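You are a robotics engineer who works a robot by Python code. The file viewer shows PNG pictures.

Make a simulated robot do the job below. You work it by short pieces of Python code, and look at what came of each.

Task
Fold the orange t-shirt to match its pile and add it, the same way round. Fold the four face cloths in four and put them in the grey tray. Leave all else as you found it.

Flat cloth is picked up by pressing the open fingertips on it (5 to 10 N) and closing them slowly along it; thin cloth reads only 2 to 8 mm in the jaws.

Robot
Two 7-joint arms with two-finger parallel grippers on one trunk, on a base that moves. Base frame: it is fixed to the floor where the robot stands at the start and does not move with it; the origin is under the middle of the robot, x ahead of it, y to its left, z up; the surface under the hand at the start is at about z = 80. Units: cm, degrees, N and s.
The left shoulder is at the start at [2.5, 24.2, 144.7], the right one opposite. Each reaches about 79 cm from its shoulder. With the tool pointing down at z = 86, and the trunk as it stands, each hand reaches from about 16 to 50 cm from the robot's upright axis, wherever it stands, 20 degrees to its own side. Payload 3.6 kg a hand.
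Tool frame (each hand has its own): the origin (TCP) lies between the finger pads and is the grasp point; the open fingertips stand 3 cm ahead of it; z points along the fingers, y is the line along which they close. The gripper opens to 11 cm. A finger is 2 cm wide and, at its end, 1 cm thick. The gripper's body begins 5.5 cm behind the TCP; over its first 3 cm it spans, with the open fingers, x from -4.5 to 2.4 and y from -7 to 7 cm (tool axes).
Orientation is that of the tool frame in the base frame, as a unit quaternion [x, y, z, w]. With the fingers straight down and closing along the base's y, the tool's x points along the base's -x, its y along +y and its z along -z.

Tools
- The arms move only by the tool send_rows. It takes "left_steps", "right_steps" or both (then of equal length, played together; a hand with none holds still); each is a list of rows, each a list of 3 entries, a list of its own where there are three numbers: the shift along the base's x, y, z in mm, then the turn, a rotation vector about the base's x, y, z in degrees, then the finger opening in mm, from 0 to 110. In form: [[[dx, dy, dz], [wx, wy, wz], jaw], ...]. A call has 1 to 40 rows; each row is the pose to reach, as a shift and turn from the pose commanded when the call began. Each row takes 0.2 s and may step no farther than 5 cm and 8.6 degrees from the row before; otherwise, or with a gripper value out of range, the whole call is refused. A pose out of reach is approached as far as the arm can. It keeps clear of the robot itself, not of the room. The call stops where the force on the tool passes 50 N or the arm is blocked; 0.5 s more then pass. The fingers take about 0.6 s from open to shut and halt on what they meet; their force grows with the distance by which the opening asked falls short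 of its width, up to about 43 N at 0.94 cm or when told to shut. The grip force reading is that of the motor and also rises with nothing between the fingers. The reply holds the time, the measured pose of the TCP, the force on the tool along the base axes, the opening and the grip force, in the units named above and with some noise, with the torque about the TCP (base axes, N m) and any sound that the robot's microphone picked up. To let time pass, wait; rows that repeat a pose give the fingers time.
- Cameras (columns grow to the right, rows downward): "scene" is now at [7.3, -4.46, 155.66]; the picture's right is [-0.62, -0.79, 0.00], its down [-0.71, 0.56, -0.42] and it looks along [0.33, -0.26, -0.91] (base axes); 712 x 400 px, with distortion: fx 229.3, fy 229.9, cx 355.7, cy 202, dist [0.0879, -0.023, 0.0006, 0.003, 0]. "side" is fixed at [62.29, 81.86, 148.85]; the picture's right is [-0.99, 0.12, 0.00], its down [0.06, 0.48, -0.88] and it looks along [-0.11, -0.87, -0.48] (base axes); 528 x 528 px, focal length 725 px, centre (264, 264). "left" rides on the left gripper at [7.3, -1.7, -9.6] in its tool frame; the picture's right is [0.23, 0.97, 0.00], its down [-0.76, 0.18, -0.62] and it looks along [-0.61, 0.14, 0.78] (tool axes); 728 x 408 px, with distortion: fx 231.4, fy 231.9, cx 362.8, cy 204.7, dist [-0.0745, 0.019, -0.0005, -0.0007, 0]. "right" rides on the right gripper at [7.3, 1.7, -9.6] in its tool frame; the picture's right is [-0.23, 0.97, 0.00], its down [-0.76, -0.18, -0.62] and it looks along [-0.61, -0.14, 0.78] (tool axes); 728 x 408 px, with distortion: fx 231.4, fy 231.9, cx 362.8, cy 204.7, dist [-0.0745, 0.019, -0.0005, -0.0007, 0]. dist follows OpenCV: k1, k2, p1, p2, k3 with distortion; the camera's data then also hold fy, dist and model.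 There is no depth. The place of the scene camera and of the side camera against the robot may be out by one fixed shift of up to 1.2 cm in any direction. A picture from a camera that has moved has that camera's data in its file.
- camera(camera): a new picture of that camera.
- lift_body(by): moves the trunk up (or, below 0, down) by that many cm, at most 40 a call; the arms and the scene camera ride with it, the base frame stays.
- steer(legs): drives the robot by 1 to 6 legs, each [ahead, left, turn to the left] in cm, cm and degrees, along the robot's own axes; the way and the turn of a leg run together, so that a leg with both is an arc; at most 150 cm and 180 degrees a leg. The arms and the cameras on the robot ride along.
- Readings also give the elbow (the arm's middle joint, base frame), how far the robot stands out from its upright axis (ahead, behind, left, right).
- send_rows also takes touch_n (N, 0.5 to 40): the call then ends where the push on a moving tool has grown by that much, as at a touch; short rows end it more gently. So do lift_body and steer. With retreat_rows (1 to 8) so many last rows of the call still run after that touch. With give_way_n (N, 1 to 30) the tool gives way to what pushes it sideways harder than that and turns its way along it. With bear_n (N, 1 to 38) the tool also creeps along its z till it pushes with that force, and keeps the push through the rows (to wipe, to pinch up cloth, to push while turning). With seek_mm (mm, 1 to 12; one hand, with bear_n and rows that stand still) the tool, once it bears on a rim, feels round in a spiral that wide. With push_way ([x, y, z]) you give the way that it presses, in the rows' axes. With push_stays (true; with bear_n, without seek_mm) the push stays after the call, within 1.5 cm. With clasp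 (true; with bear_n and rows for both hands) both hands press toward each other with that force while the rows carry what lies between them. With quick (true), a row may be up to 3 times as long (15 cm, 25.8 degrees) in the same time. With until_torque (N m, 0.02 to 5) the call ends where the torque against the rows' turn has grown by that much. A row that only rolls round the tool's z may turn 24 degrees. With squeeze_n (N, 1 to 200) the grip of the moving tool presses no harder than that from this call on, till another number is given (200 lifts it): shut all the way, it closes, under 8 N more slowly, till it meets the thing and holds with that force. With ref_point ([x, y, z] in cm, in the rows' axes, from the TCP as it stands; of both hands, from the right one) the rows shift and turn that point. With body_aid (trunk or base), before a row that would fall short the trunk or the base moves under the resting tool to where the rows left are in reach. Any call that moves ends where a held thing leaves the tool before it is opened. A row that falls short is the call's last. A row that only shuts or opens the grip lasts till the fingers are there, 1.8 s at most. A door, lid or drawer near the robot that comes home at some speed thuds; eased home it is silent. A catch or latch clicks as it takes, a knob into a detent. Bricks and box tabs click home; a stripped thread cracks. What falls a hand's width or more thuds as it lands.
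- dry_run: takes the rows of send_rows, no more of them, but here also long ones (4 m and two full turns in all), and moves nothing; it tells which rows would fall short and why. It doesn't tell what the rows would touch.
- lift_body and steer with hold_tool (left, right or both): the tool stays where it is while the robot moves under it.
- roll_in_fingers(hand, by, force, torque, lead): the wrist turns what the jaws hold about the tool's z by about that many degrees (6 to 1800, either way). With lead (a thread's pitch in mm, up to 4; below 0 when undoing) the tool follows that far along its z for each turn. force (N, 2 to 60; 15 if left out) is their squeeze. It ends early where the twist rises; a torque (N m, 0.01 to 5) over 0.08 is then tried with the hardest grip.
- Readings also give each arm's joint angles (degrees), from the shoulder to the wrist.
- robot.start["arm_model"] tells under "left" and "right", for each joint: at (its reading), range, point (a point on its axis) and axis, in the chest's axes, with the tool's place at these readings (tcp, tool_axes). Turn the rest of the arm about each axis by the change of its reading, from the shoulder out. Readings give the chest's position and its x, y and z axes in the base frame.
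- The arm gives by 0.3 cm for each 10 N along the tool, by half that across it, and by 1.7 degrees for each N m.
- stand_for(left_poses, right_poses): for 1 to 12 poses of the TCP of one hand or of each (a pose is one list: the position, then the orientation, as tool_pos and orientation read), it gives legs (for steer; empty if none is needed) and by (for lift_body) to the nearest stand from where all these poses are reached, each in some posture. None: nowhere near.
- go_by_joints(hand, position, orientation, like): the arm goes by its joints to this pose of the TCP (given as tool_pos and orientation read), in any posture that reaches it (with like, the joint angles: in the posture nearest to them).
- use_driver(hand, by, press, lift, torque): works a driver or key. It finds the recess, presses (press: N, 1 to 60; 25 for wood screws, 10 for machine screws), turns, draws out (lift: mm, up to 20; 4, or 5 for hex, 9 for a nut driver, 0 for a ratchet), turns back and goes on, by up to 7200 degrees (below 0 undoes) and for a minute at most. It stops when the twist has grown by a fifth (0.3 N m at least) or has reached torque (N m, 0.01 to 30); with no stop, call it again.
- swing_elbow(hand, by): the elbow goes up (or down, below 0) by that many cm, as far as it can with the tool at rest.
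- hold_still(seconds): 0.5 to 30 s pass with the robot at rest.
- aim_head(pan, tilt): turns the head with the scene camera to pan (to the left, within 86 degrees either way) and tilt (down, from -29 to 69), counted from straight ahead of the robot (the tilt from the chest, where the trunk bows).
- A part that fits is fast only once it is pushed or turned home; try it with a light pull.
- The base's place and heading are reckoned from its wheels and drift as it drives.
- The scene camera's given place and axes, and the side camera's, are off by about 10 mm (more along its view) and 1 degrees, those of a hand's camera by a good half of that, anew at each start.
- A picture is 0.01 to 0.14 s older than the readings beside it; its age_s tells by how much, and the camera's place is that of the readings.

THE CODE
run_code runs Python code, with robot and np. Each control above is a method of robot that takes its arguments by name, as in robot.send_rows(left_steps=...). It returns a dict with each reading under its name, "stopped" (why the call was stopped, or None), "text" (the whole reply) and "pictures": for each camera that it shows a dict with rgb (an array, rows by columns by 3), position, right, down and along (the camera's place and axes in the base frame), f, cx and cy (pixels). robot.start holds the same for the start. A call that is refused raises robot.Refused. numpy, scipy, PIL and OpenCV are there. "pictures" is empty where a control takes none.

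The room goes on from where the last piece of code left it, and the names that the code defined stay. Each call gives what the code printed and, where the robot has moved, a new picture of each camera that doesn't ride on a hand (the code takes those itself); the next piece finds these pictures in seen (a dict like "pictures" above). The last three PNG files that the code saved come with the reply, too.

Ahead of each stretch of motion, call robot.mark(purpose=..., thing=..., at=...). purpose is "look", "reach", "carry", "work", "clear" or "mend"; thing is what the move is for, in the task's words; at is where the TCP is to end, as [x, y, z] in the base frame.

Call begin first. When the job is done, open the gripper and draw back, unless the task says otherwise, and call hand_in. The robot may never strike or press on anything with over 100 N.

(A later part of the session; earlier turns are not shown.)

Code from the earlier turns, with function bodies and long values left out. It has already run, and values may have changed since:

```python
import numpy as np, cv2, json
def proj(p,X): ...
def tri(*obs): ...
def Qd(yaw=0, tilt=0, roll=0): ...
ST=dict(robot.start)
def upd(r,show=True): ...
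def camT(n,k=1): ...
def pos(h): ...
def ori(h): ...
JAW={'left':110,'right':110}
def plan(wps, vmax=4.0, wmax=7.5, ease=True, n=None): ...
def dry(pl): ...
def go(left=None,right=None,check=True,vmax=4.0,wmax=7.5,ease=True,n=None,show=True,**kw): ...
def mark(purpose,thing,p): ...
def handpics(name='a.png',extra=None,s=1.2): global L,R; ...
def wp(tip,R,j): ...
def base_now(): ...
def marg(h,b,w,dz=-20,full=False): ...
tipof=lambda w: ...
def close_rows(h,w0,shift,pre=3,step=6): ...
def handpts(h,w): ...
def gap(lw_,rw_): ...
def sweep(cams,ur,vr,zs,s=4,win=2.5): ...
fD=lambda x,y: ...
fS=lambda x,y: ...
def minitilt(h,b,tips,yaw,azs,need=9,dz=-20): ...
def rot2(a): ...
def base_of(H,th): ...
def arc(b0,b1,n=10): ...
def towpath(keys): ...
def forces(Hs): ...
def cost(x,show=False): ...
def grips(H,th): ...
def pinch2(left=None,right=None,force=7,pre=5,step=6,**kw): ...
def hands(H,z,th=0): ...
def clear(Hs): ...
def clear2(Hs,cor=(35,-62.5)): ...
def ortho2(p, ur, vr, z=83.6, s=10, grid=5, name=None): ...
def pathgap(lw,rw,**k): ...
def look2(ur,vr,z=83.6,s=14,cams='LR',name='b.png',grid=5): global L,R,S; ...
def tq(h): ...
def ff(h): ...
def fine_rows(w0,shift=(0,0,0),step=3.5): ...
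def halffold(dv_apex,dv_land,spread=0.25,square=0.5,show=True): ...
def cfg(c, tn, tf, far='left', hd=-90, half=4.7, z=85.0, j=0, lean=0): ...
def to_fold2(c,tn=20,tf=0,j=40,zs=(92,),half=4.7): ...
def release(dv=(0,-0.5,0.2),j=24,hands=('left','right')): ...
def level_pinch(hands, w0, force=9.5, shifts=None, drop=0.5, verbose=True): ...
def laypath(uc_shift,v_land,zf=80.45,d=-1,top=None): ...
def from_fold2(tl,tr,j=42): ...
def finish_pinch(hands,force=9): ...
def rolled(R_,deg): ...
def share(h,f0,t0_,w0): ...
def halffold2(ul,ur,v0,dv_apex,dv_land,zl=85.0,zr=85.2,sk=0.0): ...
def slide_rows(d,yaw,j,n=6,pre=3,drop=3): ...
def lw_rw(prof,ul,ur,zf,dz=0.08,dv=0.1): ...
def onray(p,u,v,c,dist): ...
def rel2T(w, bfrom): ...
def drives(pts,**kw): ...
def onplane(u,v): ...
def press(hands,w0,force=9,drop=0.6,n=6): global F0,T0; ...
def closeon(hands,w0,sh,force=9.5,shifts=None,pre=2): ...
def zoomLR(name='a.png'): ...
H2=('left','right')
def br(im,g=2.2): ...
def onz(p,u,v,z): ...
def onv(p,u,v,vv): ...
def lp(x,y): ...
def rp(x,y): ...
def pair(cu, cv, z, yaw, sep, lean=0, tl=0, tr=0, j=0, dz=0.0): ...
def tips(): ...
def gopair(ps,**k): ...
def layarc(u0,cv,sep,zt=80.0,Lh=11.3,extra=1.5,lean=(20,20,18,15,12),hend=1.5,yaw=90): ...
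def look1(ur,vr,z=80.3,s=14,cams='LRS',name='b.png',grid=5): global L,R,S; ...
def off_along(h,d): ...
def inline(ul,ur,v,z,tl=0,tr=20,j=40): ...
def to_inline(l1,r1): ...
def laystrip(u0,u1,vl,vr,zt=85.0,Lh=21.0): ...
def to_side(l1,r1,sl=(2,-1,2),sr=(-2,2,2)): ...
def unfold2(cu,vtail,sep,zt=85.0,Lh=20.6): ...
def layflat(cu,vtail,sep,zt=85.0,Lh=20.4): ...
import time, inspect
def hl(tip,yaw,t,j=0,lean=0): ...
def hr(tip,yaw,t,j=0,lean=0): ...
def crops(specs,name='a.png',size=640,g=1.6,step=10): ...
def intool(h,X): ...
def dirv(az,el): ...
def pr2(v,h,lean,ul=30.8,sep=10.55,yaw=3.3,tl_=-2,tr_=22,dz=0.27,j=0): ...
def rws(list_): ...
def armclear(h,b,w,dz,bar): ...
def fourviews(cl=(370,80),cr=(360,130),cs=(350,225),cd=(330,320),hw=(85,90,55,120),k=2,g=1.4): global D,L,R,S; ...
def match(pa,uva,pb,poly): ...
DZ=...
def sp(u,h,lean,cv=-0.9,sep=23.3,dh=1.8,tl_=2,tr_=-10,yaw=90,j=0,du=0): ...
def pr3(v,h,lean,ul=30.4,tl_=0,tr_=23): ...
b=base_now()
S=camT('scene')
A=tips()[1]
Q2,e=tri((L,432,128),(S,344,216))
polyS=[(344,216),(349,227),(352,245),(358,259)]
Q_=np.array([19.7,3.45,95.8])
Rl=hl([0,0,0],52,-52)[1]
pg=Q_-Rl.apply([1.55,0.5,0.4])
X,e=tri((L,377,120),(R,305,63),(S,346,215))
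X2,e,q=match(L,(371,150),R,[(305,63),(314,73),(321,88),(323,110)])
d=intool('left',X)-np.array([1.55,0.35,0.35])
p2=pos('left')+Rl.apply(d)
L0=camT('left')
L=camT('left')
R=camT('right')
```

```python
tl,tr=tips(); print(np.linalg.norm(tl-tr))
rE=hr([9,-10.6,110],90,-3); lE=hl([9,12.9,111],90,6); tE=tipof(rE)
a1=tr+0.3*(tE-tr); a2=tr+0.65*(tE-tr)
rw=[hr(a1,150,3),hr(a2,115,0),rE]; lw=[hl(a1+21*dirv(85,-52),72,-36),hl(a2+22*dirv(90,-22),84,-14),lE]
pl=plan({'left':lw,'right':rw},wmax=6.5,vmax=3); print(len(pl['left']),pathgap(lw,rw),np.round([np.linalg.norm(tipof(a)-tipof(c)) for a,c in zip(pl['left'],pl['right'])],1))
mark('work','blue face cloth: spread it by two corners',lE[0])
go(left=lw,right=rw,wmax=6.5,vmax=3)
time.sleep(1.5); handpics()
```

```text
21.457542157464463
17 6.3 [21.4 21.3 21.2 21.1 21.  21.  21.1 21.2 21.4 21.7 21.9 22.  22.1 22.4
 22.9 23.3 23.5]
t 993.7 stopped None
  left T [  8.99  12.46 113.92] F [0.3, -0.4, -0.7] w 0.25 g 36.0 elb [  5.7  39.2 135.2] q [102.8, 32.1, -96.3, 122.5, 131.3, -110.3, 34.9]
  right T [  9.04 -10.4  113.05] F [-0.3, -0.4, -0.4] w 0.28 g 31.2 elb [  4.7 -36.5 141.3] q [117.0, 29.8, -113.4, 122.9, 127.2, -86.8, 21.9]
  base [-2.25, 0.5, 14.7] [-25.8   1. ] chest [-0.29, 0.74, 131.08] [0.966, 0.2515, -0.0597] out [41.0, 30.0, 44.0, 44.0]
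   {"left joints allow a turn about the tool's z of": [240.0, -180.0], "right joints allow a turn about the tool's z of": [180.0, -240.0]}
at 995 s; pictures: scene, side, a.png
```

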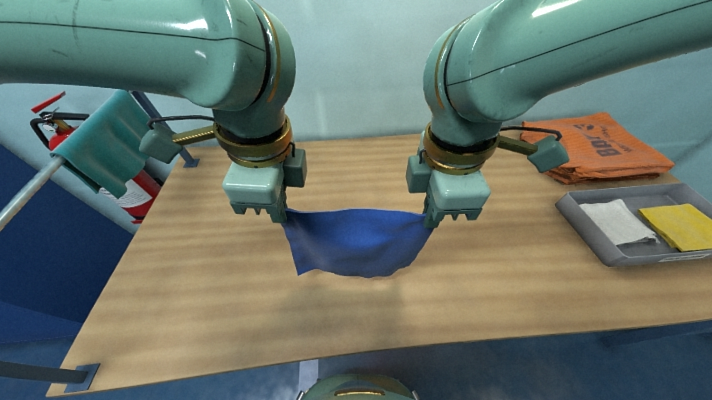

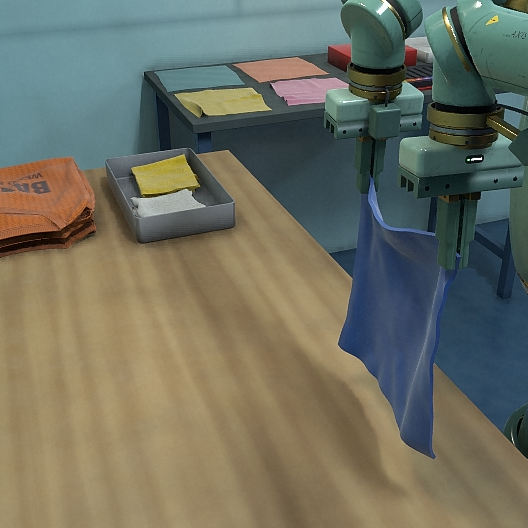

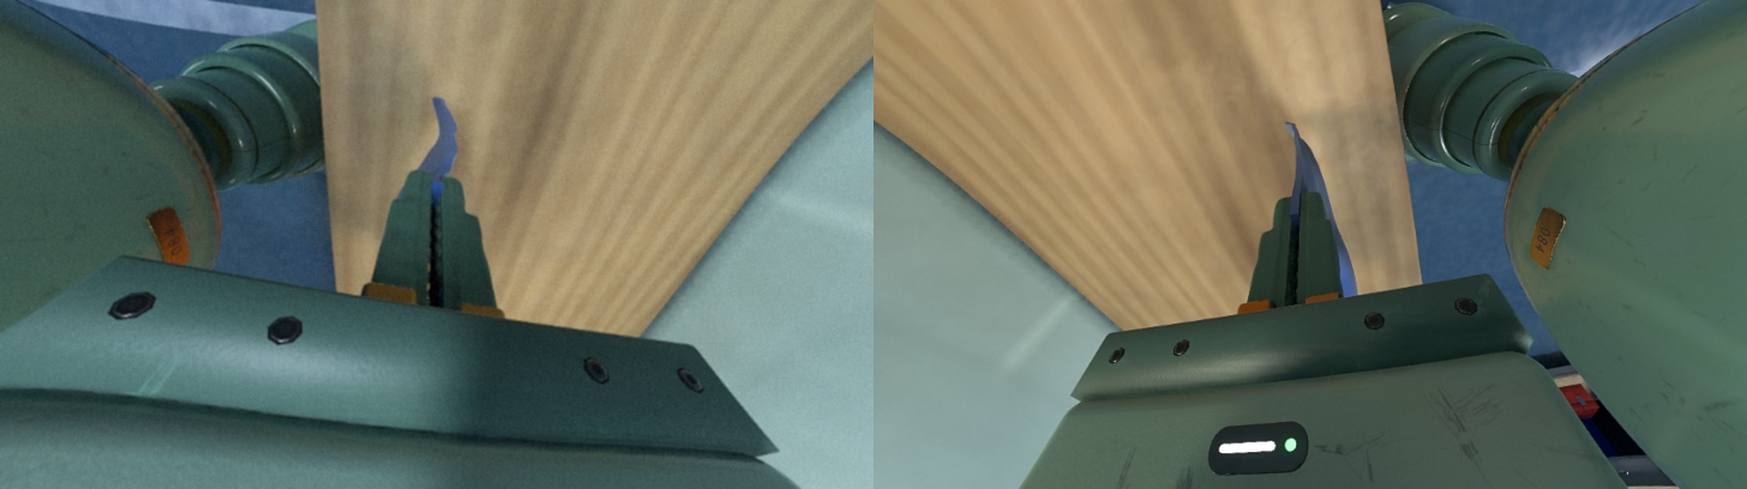

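```python
kw=dict(cv=1.1,sep=23.9,dh=-1.1,tl_=6,tr_=-3)
ps=[sp(6.0,27.3,3,**kw),sp(8.5,24.3,8,**kw),sp(13.5,20.5,12,**kw),sp(19.3,16.7,10,**kw),sp(24.3,13.6,5,**kw)]
b=base_now(); print([round(marg('left',b,p[0],DZ)) for p in ps],[round(marg('right',b,p[1],DZ)) for p in ps])
mark('work','blue face cloth: first fold',ps[-1][0][0])
gopair(ps,vmax=2.8)
look1((0,32),(-19,21),z=80.4,s=14,cams='LRS'); handpics()
```

```text
[17, 27, 37, 45, 33] [15, 26, 40, 47, 34]
t 998.1 stopped None
  left T [24.57 12.71 96.58] F [0.1, -0.3, -0.6] w 0.25 g 35.8 elb [  7.4  31.6 122.2] q [77.4, 17.4, -93.0, 69.9, 110.9, -103.6, -3.7]
  right T [ 24.53 -10.76  95.45] F [-0.3, -0.3, -0.6] w 0.28 g 31.2 elb [  8.7 -29.4 126.5] q [87.3, 16.2, -112.8, 70.2, 119.2, -83.5, -12.1]
  base [-2.25, 0.5, 14.7] [-25.8   1. ] chest [-0.25, 0.75, 130.94] [0.966, 0.2515, -0.0606] out [58.0, 30.0, 37.0, 38.0]
   {"left joints allow a turn about the tool's z of": [170.0, -200.0], "right joints allow a turn about the tool's z of": [200.0, -160.0]}
at 998 s; pictures: scene, side, b.png, a.png
```

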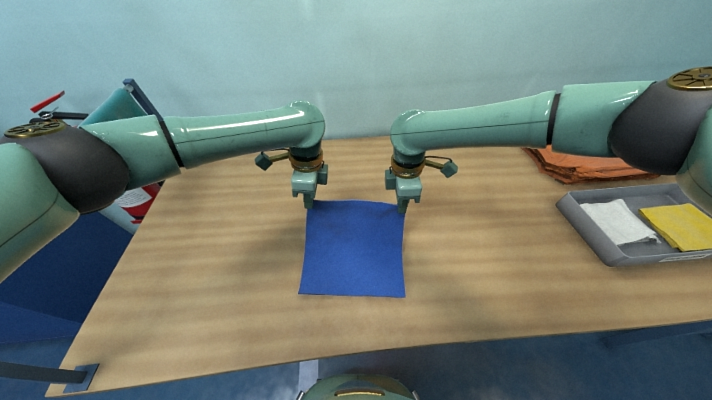

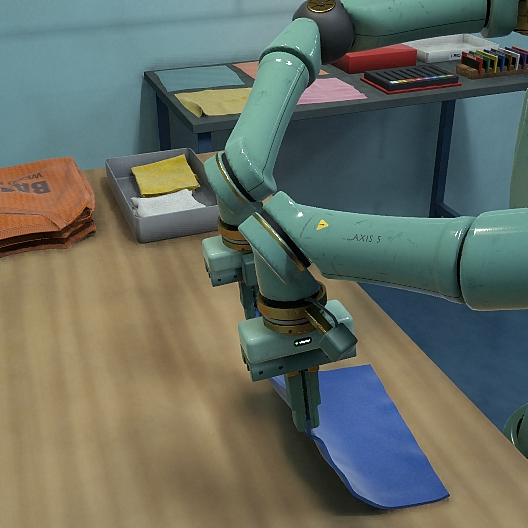

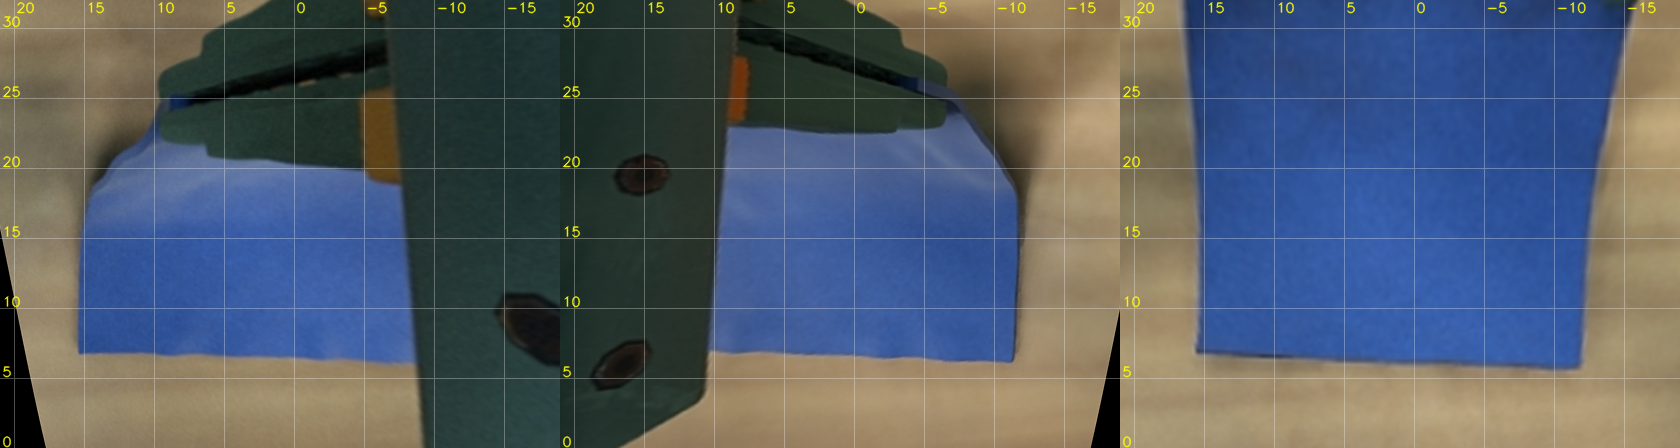

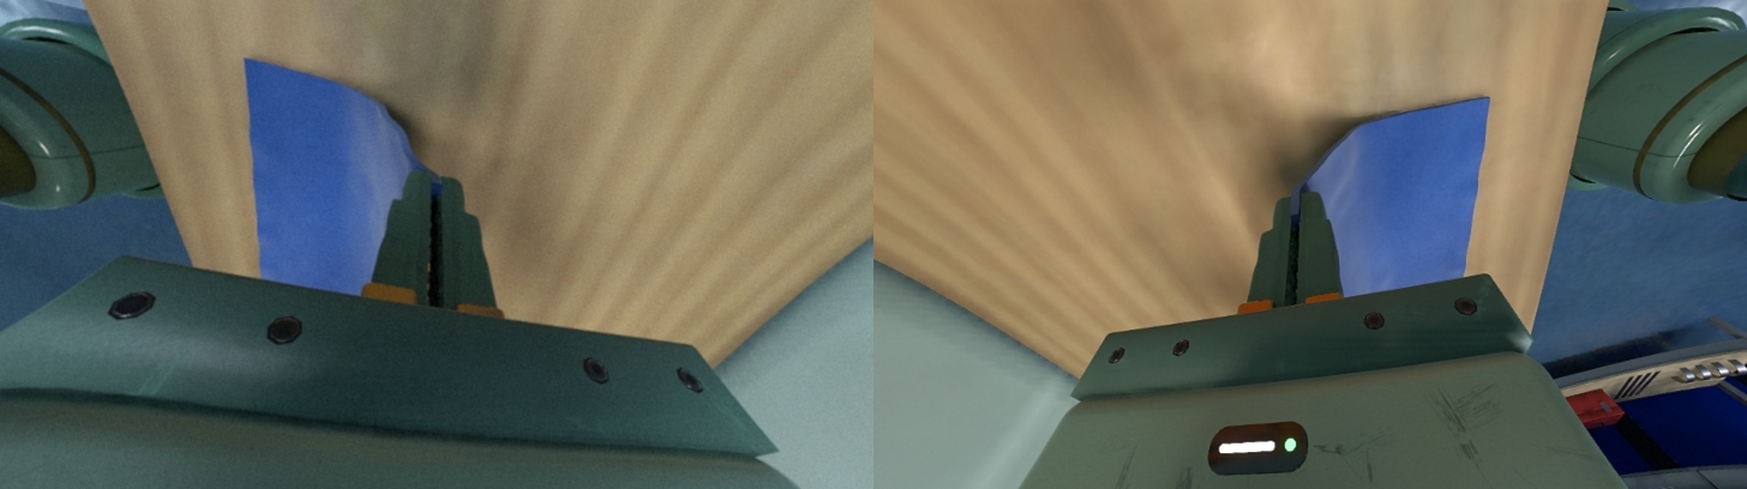

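```python
lw=[hl([20.5,13.4,92.2],90,6,0,-4),hl([15.7,13.8,90.6],90,6,0,-16),hl([12.1,14.0,88.1],90,6,0,-24),hl([9.9,14.1,84.9],90,6,0,-28),hl([9.2,14.1,81.7],90,6,0,-30)]
rw=[hr([20.2,-10.6,91.2],90,-3,0,-4),hr([15.5,-10.3,89.8],90,-3,0,-16),hr([12.1,-10.15,87.5],90,-3,0,-24),hr([10.1,-10.1,84.6],90,-3,0,-28),hr([9.5,-10.1,81.8],90,-3,0,-30)]
print([round(marg('left',b,w,DZ)) for w in lw],[round(marg('right',b,w,DZ)) for w in rw],pathgap(lw,rw))
mark('work','blue face cloth: first fold',lw[-1][0])
go(left=lw,right=rw,vmax=2.5,wmax=6)
look1((0,28),(-19,21),z=80.7,s=14,cams='LRS',grid=2); handpics()
```

```text
[49, 33, 26, 27, 29] [50, 33, 27, 28, 29] 6.6
t 1001.2 stopped None
  left T [ 7.74 13.75 84.25] F [0.6, -0.6, -1.1] w 0.25 g 35.5 elb [  0.   38.1 112.7] q [56.1, 29.5, -112.5, 111.6, 42.9, -98.9, 47.1]
  right T [ 7.95 -9.86 84.38] F [-0.3, -0.4, 0.1] w 0.28 g 31.3 elb [  4.5 -32.5 116.4] q [68.0, 21.4, -126.6, 110.8, 45.4, -91.9, 57.6]
  base [-2.25, 0.5, 14.7] [-25.8   1. ] chest [-0.25, 0.74, 130.91] [0.966, 0.2515, -0.0607] out [38.0, 30.0, 44.0, 40.0]
   {"left joints allow a turn about the tool's z of": [240.0, -210.0], "right joints allow a turn about the tool's z of": [210.0, -240.0]}
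at 1001 s; pictures: scene, side, b.png, a.png
```

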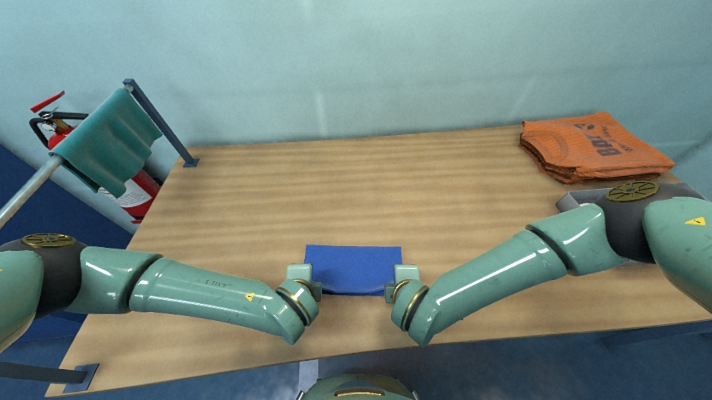

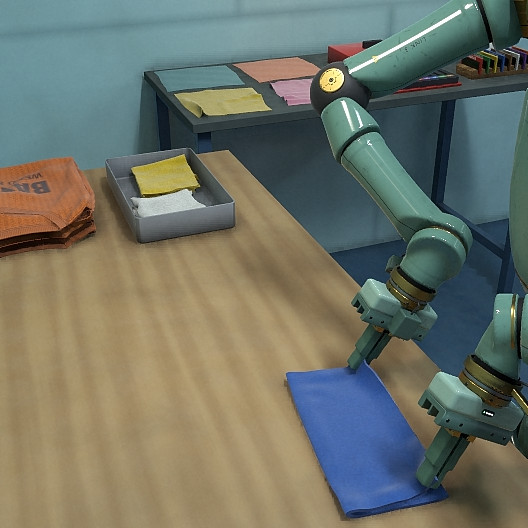

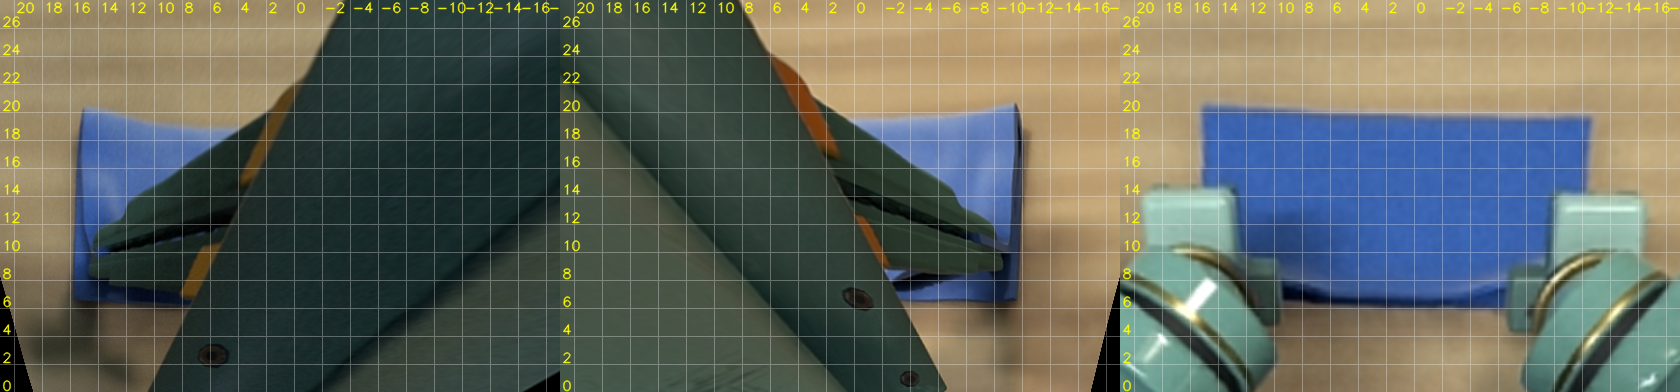

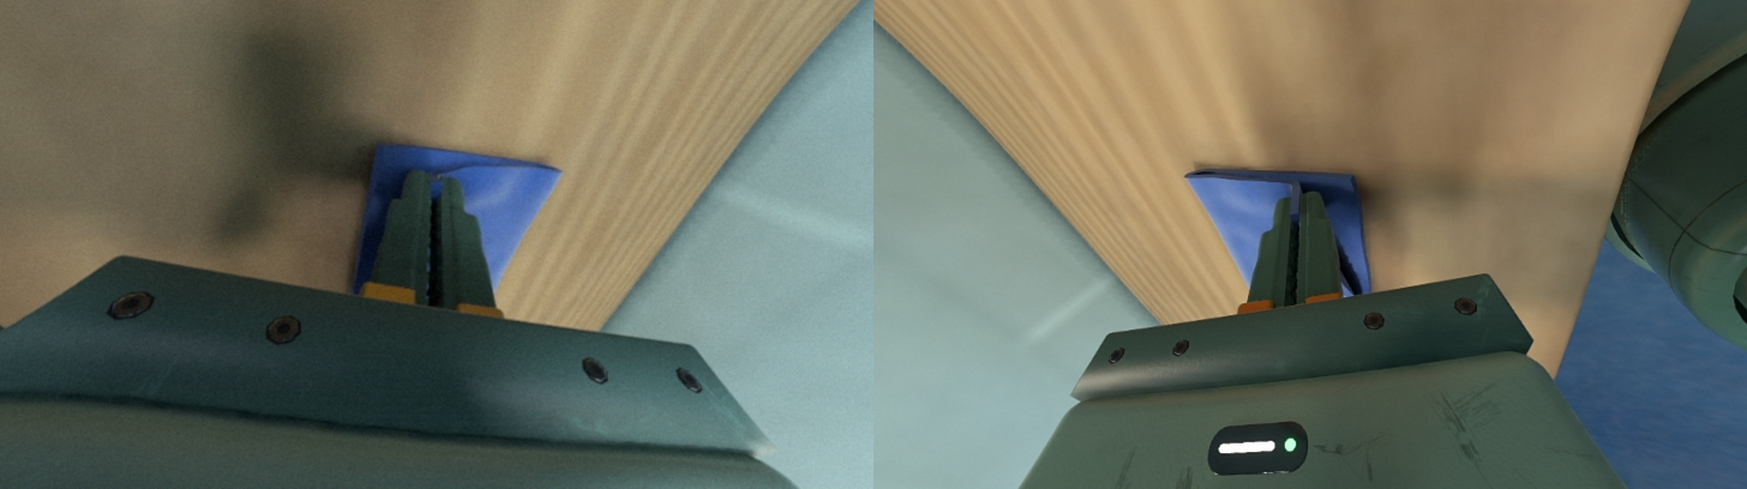

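```python
import time, inspect
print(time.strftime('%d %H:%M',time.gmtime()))
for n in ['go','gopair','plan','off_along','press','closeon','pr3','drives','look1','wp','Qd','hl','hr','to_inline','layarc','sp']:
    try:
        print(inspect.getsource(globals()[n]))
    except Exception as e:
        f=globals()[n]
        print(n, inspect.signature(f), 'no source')
print(tips('left'),tips('right'),base_now(),JAW,DZ)
```

```text
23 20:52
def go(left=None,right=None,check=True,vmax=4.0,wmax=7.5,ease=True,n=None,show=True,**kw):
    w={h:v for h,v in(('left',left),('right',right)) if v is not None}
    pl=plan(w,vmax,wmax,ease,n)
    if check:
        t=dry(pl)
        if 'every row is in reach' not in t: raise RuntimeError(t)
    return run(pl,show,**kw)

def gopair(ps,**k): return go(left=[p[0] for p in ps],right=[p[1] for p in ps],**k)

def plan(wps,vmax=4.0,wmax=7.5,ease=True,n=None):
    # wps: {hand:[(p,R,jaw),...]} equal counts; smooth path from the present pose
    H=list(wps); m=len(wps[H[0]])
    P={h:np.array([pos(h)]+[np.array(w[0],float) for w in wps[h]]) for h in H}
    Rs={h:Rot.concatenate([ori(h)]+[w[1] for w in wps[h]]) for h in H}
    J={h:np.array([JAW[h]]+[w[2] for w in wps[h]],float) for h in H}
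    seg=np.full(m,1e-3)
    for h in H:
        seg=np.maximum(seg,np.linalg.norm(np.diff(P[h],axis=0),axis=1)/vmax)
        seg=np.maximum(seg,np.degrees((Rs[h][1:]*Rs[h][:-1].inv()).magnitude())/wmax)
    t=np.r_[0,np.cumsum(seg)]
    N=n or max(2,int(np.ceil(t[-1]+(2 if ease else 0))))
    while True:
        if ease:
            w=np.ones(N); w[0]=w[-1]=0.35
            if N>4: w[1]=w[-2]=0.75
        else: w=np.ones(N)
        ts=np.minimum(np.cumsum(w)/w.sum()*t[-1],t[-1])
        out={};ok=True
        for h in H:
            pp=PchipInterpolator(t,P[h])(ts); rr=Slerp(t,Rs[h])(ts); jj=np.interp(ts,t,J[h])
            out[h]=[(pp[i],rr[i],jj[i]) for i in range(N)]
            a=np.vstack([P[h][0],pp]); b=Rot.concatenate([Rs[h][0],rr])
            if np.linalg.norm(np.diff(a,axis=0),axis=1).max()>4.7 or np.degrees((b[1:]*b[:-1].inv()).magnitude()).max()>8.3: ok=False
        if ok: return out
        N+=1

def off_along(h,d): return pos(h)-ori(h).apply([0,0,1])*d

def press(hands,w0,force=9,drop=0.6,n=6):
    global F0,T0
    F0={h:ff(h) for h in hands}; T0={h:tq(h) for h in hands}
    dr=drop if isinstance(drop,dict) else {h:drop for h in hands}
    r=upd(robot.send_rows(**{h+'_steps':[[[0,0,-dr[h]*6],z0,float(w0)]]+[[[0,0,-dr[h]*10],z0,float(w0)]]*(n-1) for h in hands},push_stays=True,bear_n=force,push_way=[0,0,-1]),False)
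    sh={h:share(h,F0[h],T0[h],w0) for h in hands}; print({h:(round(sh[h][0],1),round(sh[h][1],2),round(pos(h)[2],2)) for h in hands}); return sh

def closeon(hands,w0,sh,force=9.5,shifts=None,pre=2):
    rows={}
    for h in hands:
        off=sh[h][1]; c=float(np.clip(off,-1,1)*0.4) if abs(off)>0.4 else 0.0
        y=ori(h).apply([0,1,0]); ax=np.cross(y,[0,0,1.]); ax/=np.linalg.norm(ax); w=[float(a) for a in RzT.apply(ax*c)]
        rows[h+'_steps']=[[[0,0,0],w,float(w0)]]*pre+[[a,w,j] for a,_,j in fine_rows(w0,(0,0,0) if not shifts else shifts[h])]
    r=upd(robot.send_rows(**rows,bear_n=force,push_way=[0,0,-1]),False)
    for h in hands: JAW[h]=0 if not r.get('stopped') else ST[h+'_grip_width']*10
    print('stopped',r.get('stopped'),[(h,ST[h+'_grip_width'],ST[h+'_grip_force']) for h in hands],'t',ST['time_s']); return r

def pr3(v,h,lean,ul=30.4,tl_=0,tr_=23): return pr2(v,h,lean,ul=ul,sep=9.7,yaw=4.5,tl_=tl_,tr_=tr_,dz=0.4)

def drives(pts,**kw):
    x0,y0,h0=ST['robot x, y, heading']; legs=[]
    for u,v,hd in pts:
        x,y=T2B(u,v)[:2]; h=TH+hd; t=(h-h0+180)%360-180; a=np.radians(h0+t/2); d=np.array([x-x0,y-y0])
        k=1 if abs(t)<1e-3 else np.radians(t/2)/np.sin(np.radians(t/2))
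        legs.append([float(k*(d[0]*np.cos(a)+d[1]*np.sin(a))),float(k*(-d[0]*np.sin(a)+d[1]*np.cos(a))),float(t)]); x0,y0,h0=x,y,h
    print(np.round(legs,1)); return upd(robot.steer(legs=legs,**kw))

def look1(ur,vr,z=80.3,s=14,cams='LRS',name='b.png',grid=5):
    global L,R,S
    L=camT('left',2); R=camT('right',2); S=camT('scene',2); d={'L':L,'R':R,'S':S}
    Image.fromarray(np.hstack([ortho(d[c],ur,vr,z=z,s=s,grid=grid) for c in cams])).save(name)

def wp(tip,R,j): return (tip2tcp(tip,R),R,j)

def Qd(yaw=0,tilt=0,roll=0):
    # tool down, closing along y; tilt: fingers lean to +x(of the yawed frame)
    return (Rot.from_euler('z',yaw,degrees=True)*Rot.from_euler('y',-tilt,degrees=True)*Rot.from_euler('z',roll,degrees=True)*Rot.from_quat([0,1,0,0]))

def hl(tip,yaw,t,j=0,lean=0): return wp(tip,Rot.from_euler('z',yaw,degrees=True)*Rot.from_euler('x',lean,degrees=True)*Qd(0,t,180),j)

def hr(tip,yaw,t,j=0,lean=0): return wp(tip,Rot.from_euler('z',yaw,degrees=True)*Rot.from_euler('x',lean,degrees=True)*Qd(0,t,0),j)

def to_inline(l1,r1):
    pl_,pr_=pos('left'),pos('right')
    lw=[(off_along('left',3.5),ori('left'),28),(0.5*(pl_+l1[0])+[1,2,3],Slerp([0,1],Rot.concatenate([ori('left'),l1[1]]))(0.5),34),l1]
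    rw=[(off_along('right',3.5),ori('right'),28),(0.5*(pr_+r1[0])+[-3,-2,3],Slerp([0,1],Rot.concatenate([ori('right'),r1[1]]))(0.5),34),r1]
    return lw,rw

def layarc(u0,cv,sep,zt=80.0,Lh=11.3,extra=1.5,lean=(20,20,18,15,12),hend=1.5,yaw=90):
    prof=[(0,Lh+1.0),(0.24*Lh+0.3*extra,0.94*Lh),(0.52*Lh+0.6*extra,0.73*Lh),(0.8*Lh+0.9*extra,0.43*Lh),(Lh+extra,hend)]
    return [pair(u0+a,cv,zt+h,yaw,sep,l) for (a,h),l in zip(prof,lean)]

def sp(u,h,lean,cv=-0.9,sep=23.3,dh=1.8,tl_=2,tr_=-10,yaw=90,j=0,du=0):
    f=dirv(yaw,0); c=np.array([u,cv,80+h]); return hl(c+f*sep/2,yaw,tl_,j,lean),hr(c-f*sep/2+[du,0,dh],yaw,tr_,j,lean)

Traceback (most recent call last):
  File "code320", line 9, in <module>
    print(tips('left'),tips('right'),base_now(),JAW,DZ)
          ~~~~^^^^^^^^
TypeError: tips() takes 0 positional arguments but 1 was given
at 1001 s; pictures: none, as the robot has not moved
```

```python
print(tips(),base_now(),JAW,DZ)
look1((0,28),(-18,22),z=80.6,s=14)
```

```text
(array([ 9.22717906, 14.06985055, 81.66489815]), array([  9.45551857, -10.01396981,  81.78845511])) [-25.75496717   1.04384383   0.3       ] {'left': np.float64(0.0), 'right': np.float64(0.0)} -14
at 1001 s; pictures: b.png
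```

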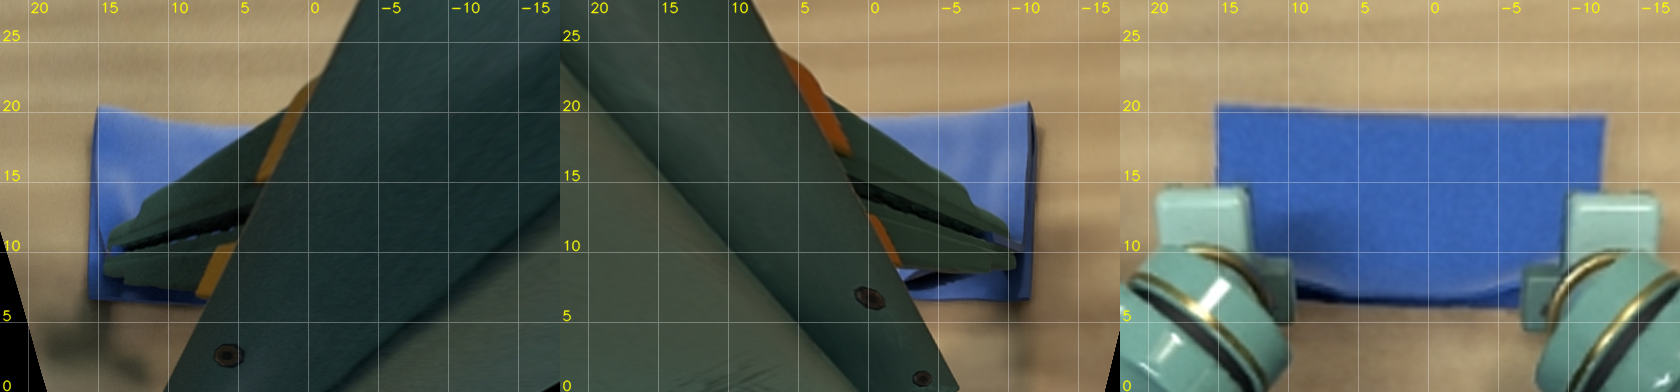

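```python
l1=wp([19,2,93],Qd(0,-2,180),40); r1=wp([8.5,2,93.3],Qd(0,24,0),40)
lw,rw=to_inline(l1,r1)
lw[0]=(off_along('left',4),ori('left'),26); rw[0]=(off_along('right',4),ori('right'),26)
print(pathgap(lw,rw))
print(dry(plan({'left':lw,'right':rw})))
print([np.round(w[0],1) for w in lw],[np.round(w[0],1) for w in rw])
```

```text
6.0
every row is in reach
[array([ 5.8, 13.3, 87.7]), array([14.4,  9.9, 93.1]), array([19.1,  2. , 96. ])] [array([ 5.9, -9.7, 87.8]), array([ 4.6, -5.9, 93.2]), array([ 7.3,  2. , 96. ])]
at 1001 s; pictures: scene, side
```

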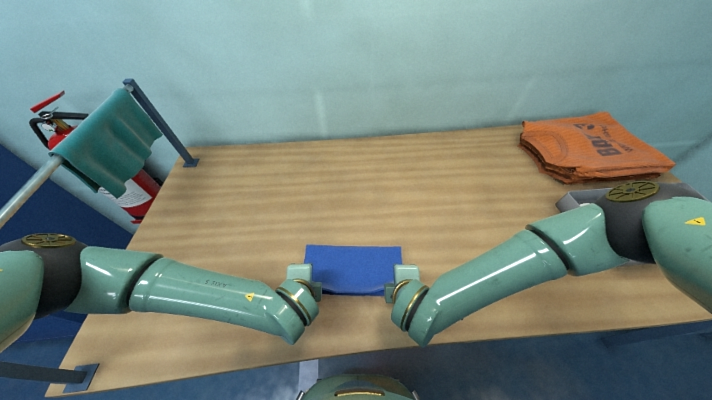

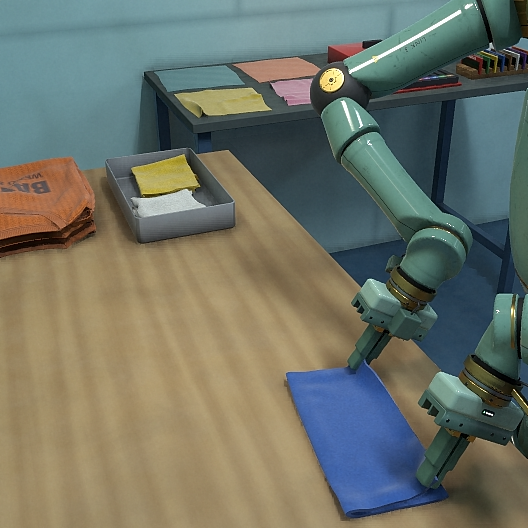

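```python
mark('clear','blue face cloth',[5.8,13.3,87.7])
r=upd(robot.send_rows(left_steps=rws([(0,0,0.1,12),(0,0,0.2,24)]),right_steps=rws([(0,0,0.1,12),(0,0,0.2,24)])),False)
JAW['left']=JAW['right']=24
mark('reach','blue face cloth',l1[0])
r=go(left=lw,right=rw,vmax=3.0)
look1((0,28),(-18,22),z=80.6,s=14)
```

```text
t 1006.0 stopped None
  left T [19.09  2.02 96.04] F [0.0, 0.2, -0.3] w 3.96 g 0.2 elb [  8.6  27.1 124.5] q [83.0, 8.9, -105.3, 78.8, 109.7, -85.4, -83.8]
  right T [ 7.32  1.98 95.95] F [-0.2, -0.5, -0.5] w 3.86 g 0.0 elb [  3.6 -26.7 112.8] q [58.1, 11.6, -93.7, 114.3, 73.2, -123.0, 142.6]
  base [-2.25, 0.5, 14.7] [-25.8   1. ] chest [-0.3, 0.73, 131.06] [0.966, 0.2515, -0.0599] out [56.0, 30.0, 33.0, 33.0]
   {"left joints allow a turn about the tool's z of": [90.0, -280.0], "right joints allow a turn about the tool's z of": [70.0, -330.0]}
at 1006 s; pictures: scene, side, b.png
```

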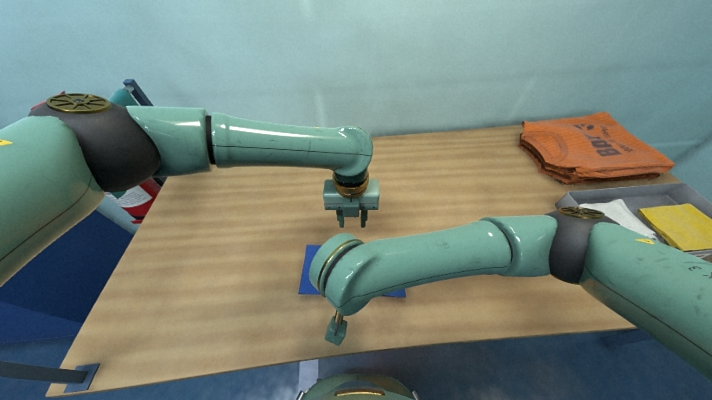

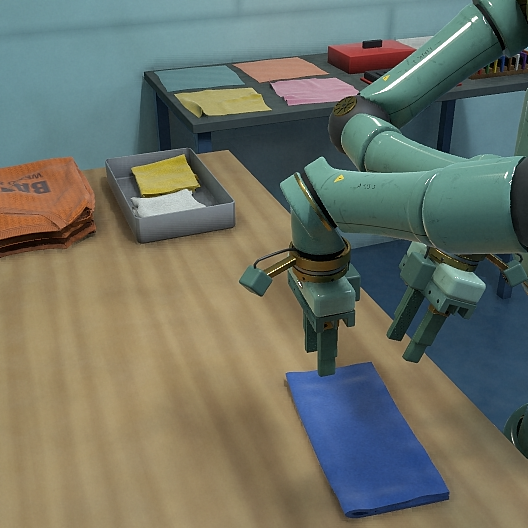

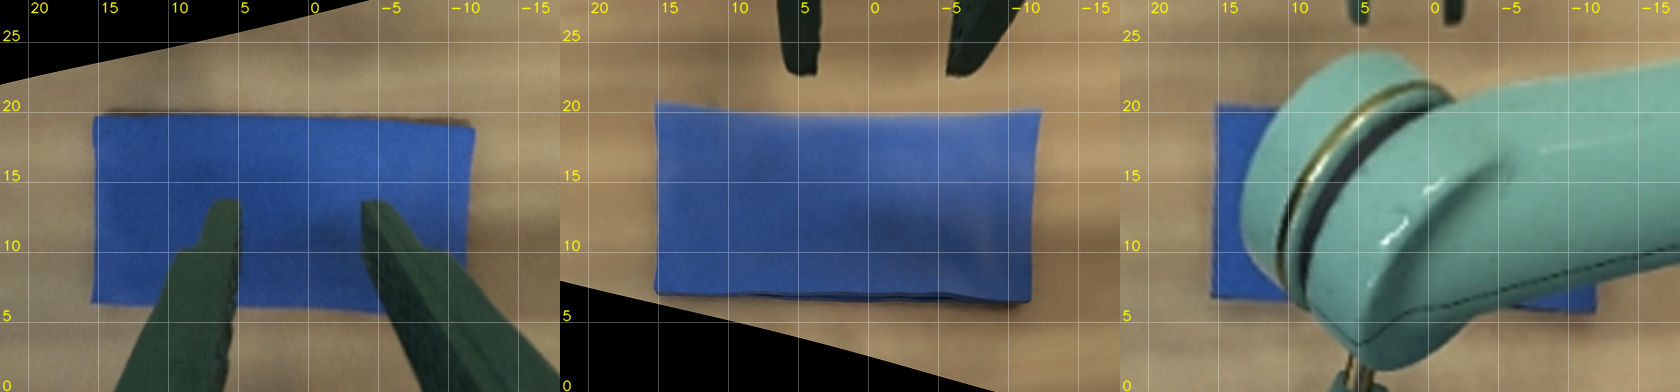

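```python
l2=wp([18.7,1.75,81.5],rolled(Qd(-1,-2,180),-0.3),42); r2=wp([8.3,1.95,81.9],Qd(-1,22,0),42)
print(gap(l2,r2))
mark('reach','blue face cloth',l2[0])
r=go(left=[l2],right=[r2],vmax=2.5)
print(tips())
handpics()
```

```text
5.580165376820353
t 1007.9 stopped None
  left T [18.81  1.71 84.47] F [-0.2, 0.0, -0.1] w 4.26 g 0.1 elb [  6.1  23.4 117. ] q [68.4, 2.1, -106.4, 59.8, 98.7, -76.5, -95.7]
  right T [ 7.13  1.97 84.72] F [-0.1, -0.6, -0.5] w 4.16 g 0.1 elb [  0.5 -25.9 109.1] q [49.9, 10.1, -100.6, 97.4, 53.3, -101.2, 130.7]
  base [-2.25, 0.5, 14.7] [-25.8   1. ] chest [-0.29, 0.72, 131.08] [0.966, 0.2515, -0.0599] out [56.0, 30.0, 30.0, 32.0]
   {"left joints allow a turn about the tool's z of": [70.0, -280.0], "right joints allow a turn about the tool's z of": [90.0, -330.0]}
(array([18.69909956,  1.73294955, 81.47217229]), array([ 8.27506988,  1.9366614 , 81.94841426]))
at 1008 s; pictures: scene, side, a.png
```

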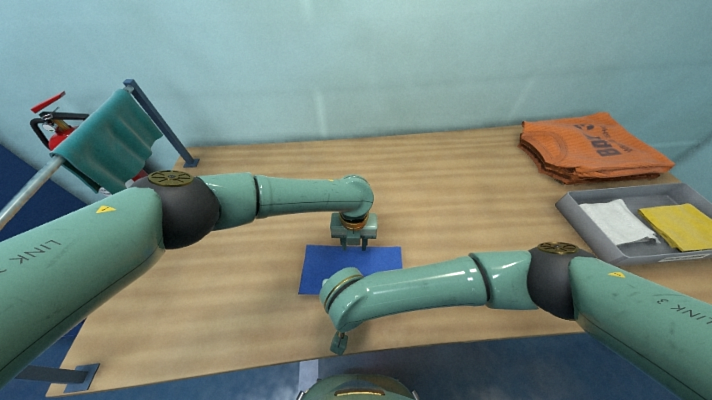

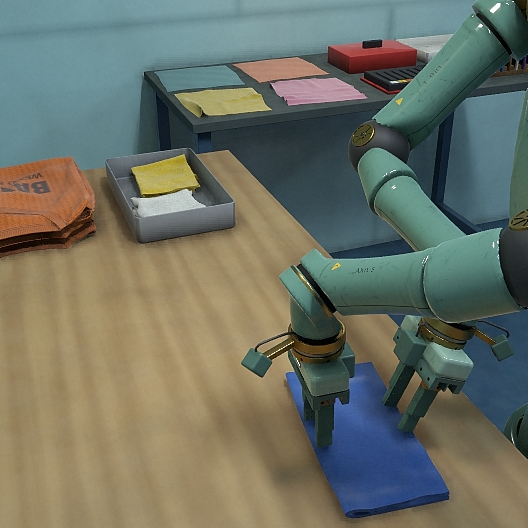

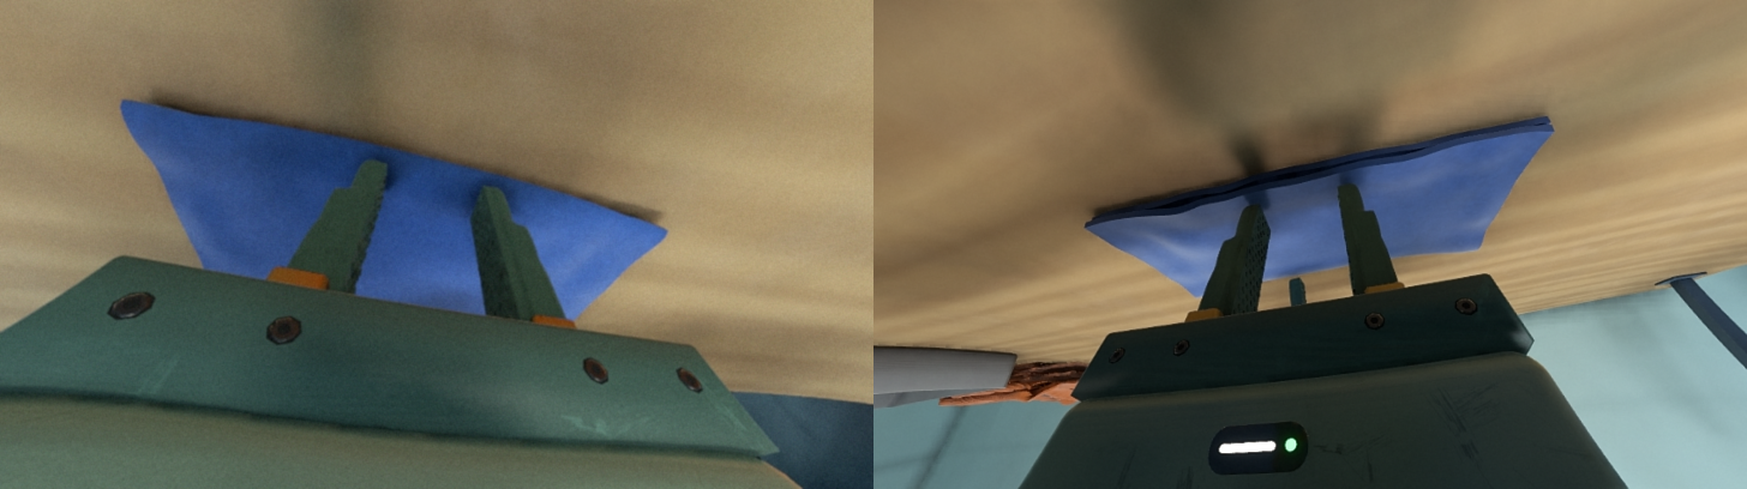

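```python
mark('work','blue face cloth',l2[0]-[0,0,1])
sh=press(H2,42,10,0.9)
r=closeon(H2,42,sh,force=10)
print(tips())
handpics()
```

```text
{'left': (np.float64(9.1), np.float64(0.14), np.float64(83.3)), 'right': (np.float64(9.5), np.float64(-0.08), np.float64(83.67))}
stopped None [('left', 0.69, 19.7), ('right', 0.85, 27.5)] t 1017.6
(array([18.73070549,  1.64159486, 80.31173995]), array([ 8.35989636,  1.98077644, 80.9171897 ]))
at 1018 s; pictures: scene, side, a.png
```

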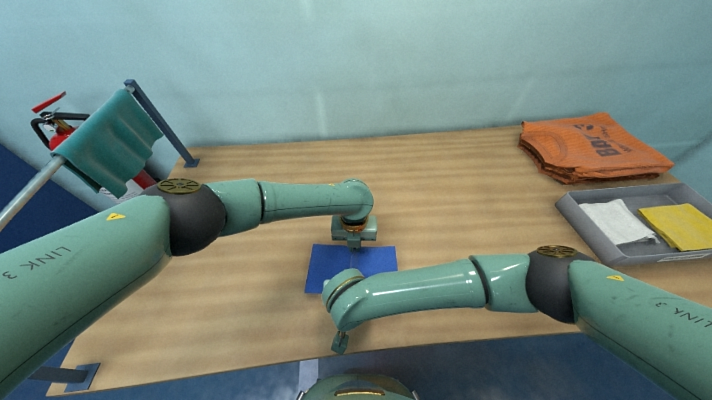

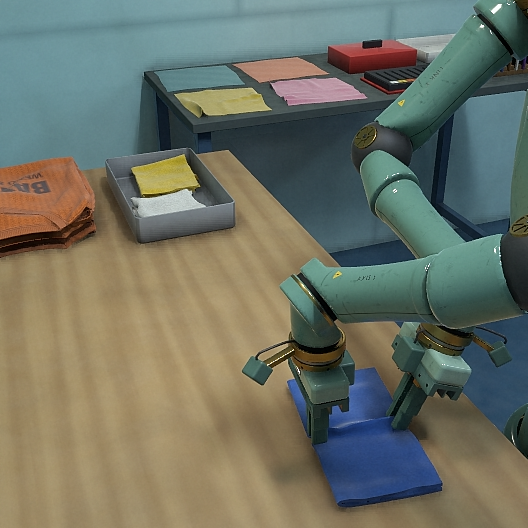

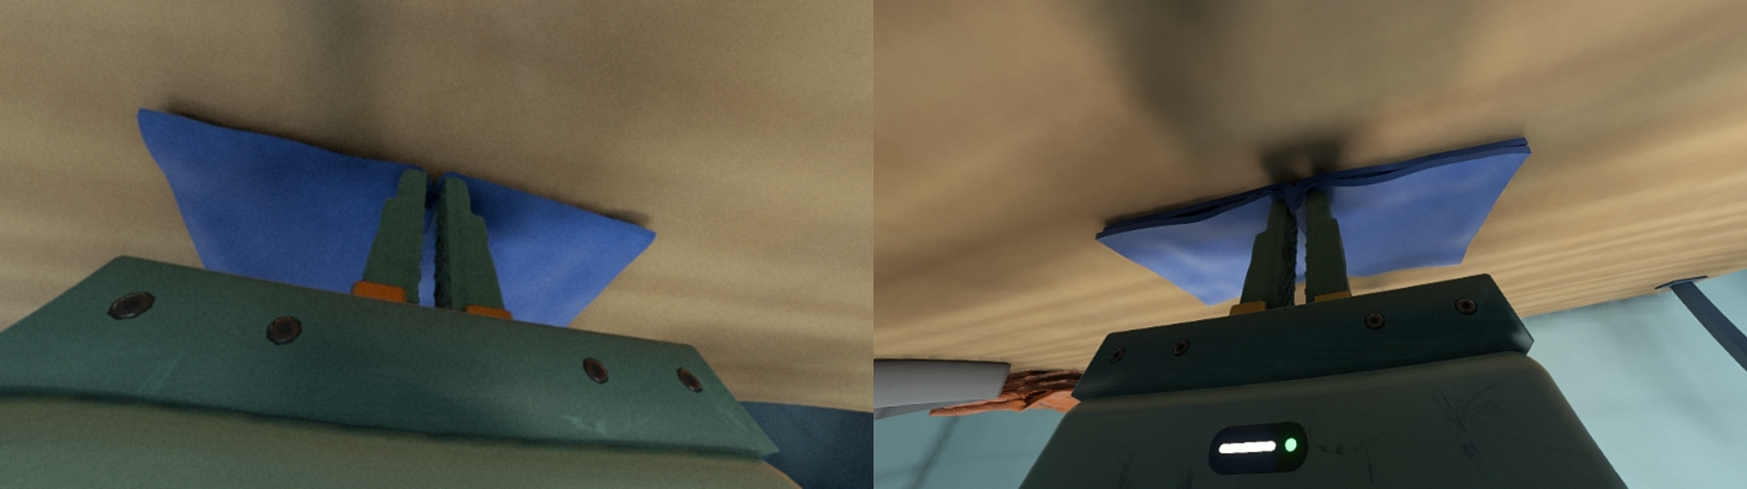

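```python
b=base_now()
zf=80.45
def pb(ul,v,z,lean=0,yaw=-1,tl_=-2,tr_=22,sep=10.35,dz=0.45,j=0):
    f=np.array([np.cos(np.radians(yaw)),np.sin(np.radians(yaw)),0]); p=np.array([ul,v,z],float)
    return hl(p,yaw,tl_,j,lean),hr(p-f*sep+[0,0,dz],yaw,tr_,j,lean)
ps=[pb(18.75,1.65,84),pb(19.3,1.6,91),pb(22,1.4,97,yaw=1),pb(24.2,1.3,101.5,yaw=3)]
mark('work','blue face cloth',ps[-1][0][0])
r=gopair(ps,vmax=2.2)
print(tips())
handpics()
```

```text
t 1020.8 stopped None
  left T [ 24.37   1.37 104.11] F [-0.3, -0.3, -0.3] w 0.64 g 17.9 elb [  9.4  25.  128.3] q [89.6, 5.2, -99.2, 67.6, 121.4, -97.1, -85.6]
  right T [ 12.73   0.67 104.37] F [0.0, -0.4, -0.9] w 0.81 g 25.0 elb [  6.5 -28.3 118.3] q [68.9, 14.4, -83.6, 114.8, 90.4, -125.9, 135.1]
  base [-2.25, 0.5, 14.7] [-25.8   1. ] chest [-0.25, 0.74, 130.94] [0.966, 0.2515, -0.0606] out [61.0, 30.0, 31.0, 35.0]
   {"left joints allow a turn about the tool's z of": [90.0, -280.0], "right joints allow a turn about the tool's z of": [30.0, -300.0]}
(array([ 24.25777421,   1.38588213, 101.11217052]), array([ 13.84831194,   0.70347658, 101.58584962]))
at 1022 s; pictures: scene, side, a.png
```

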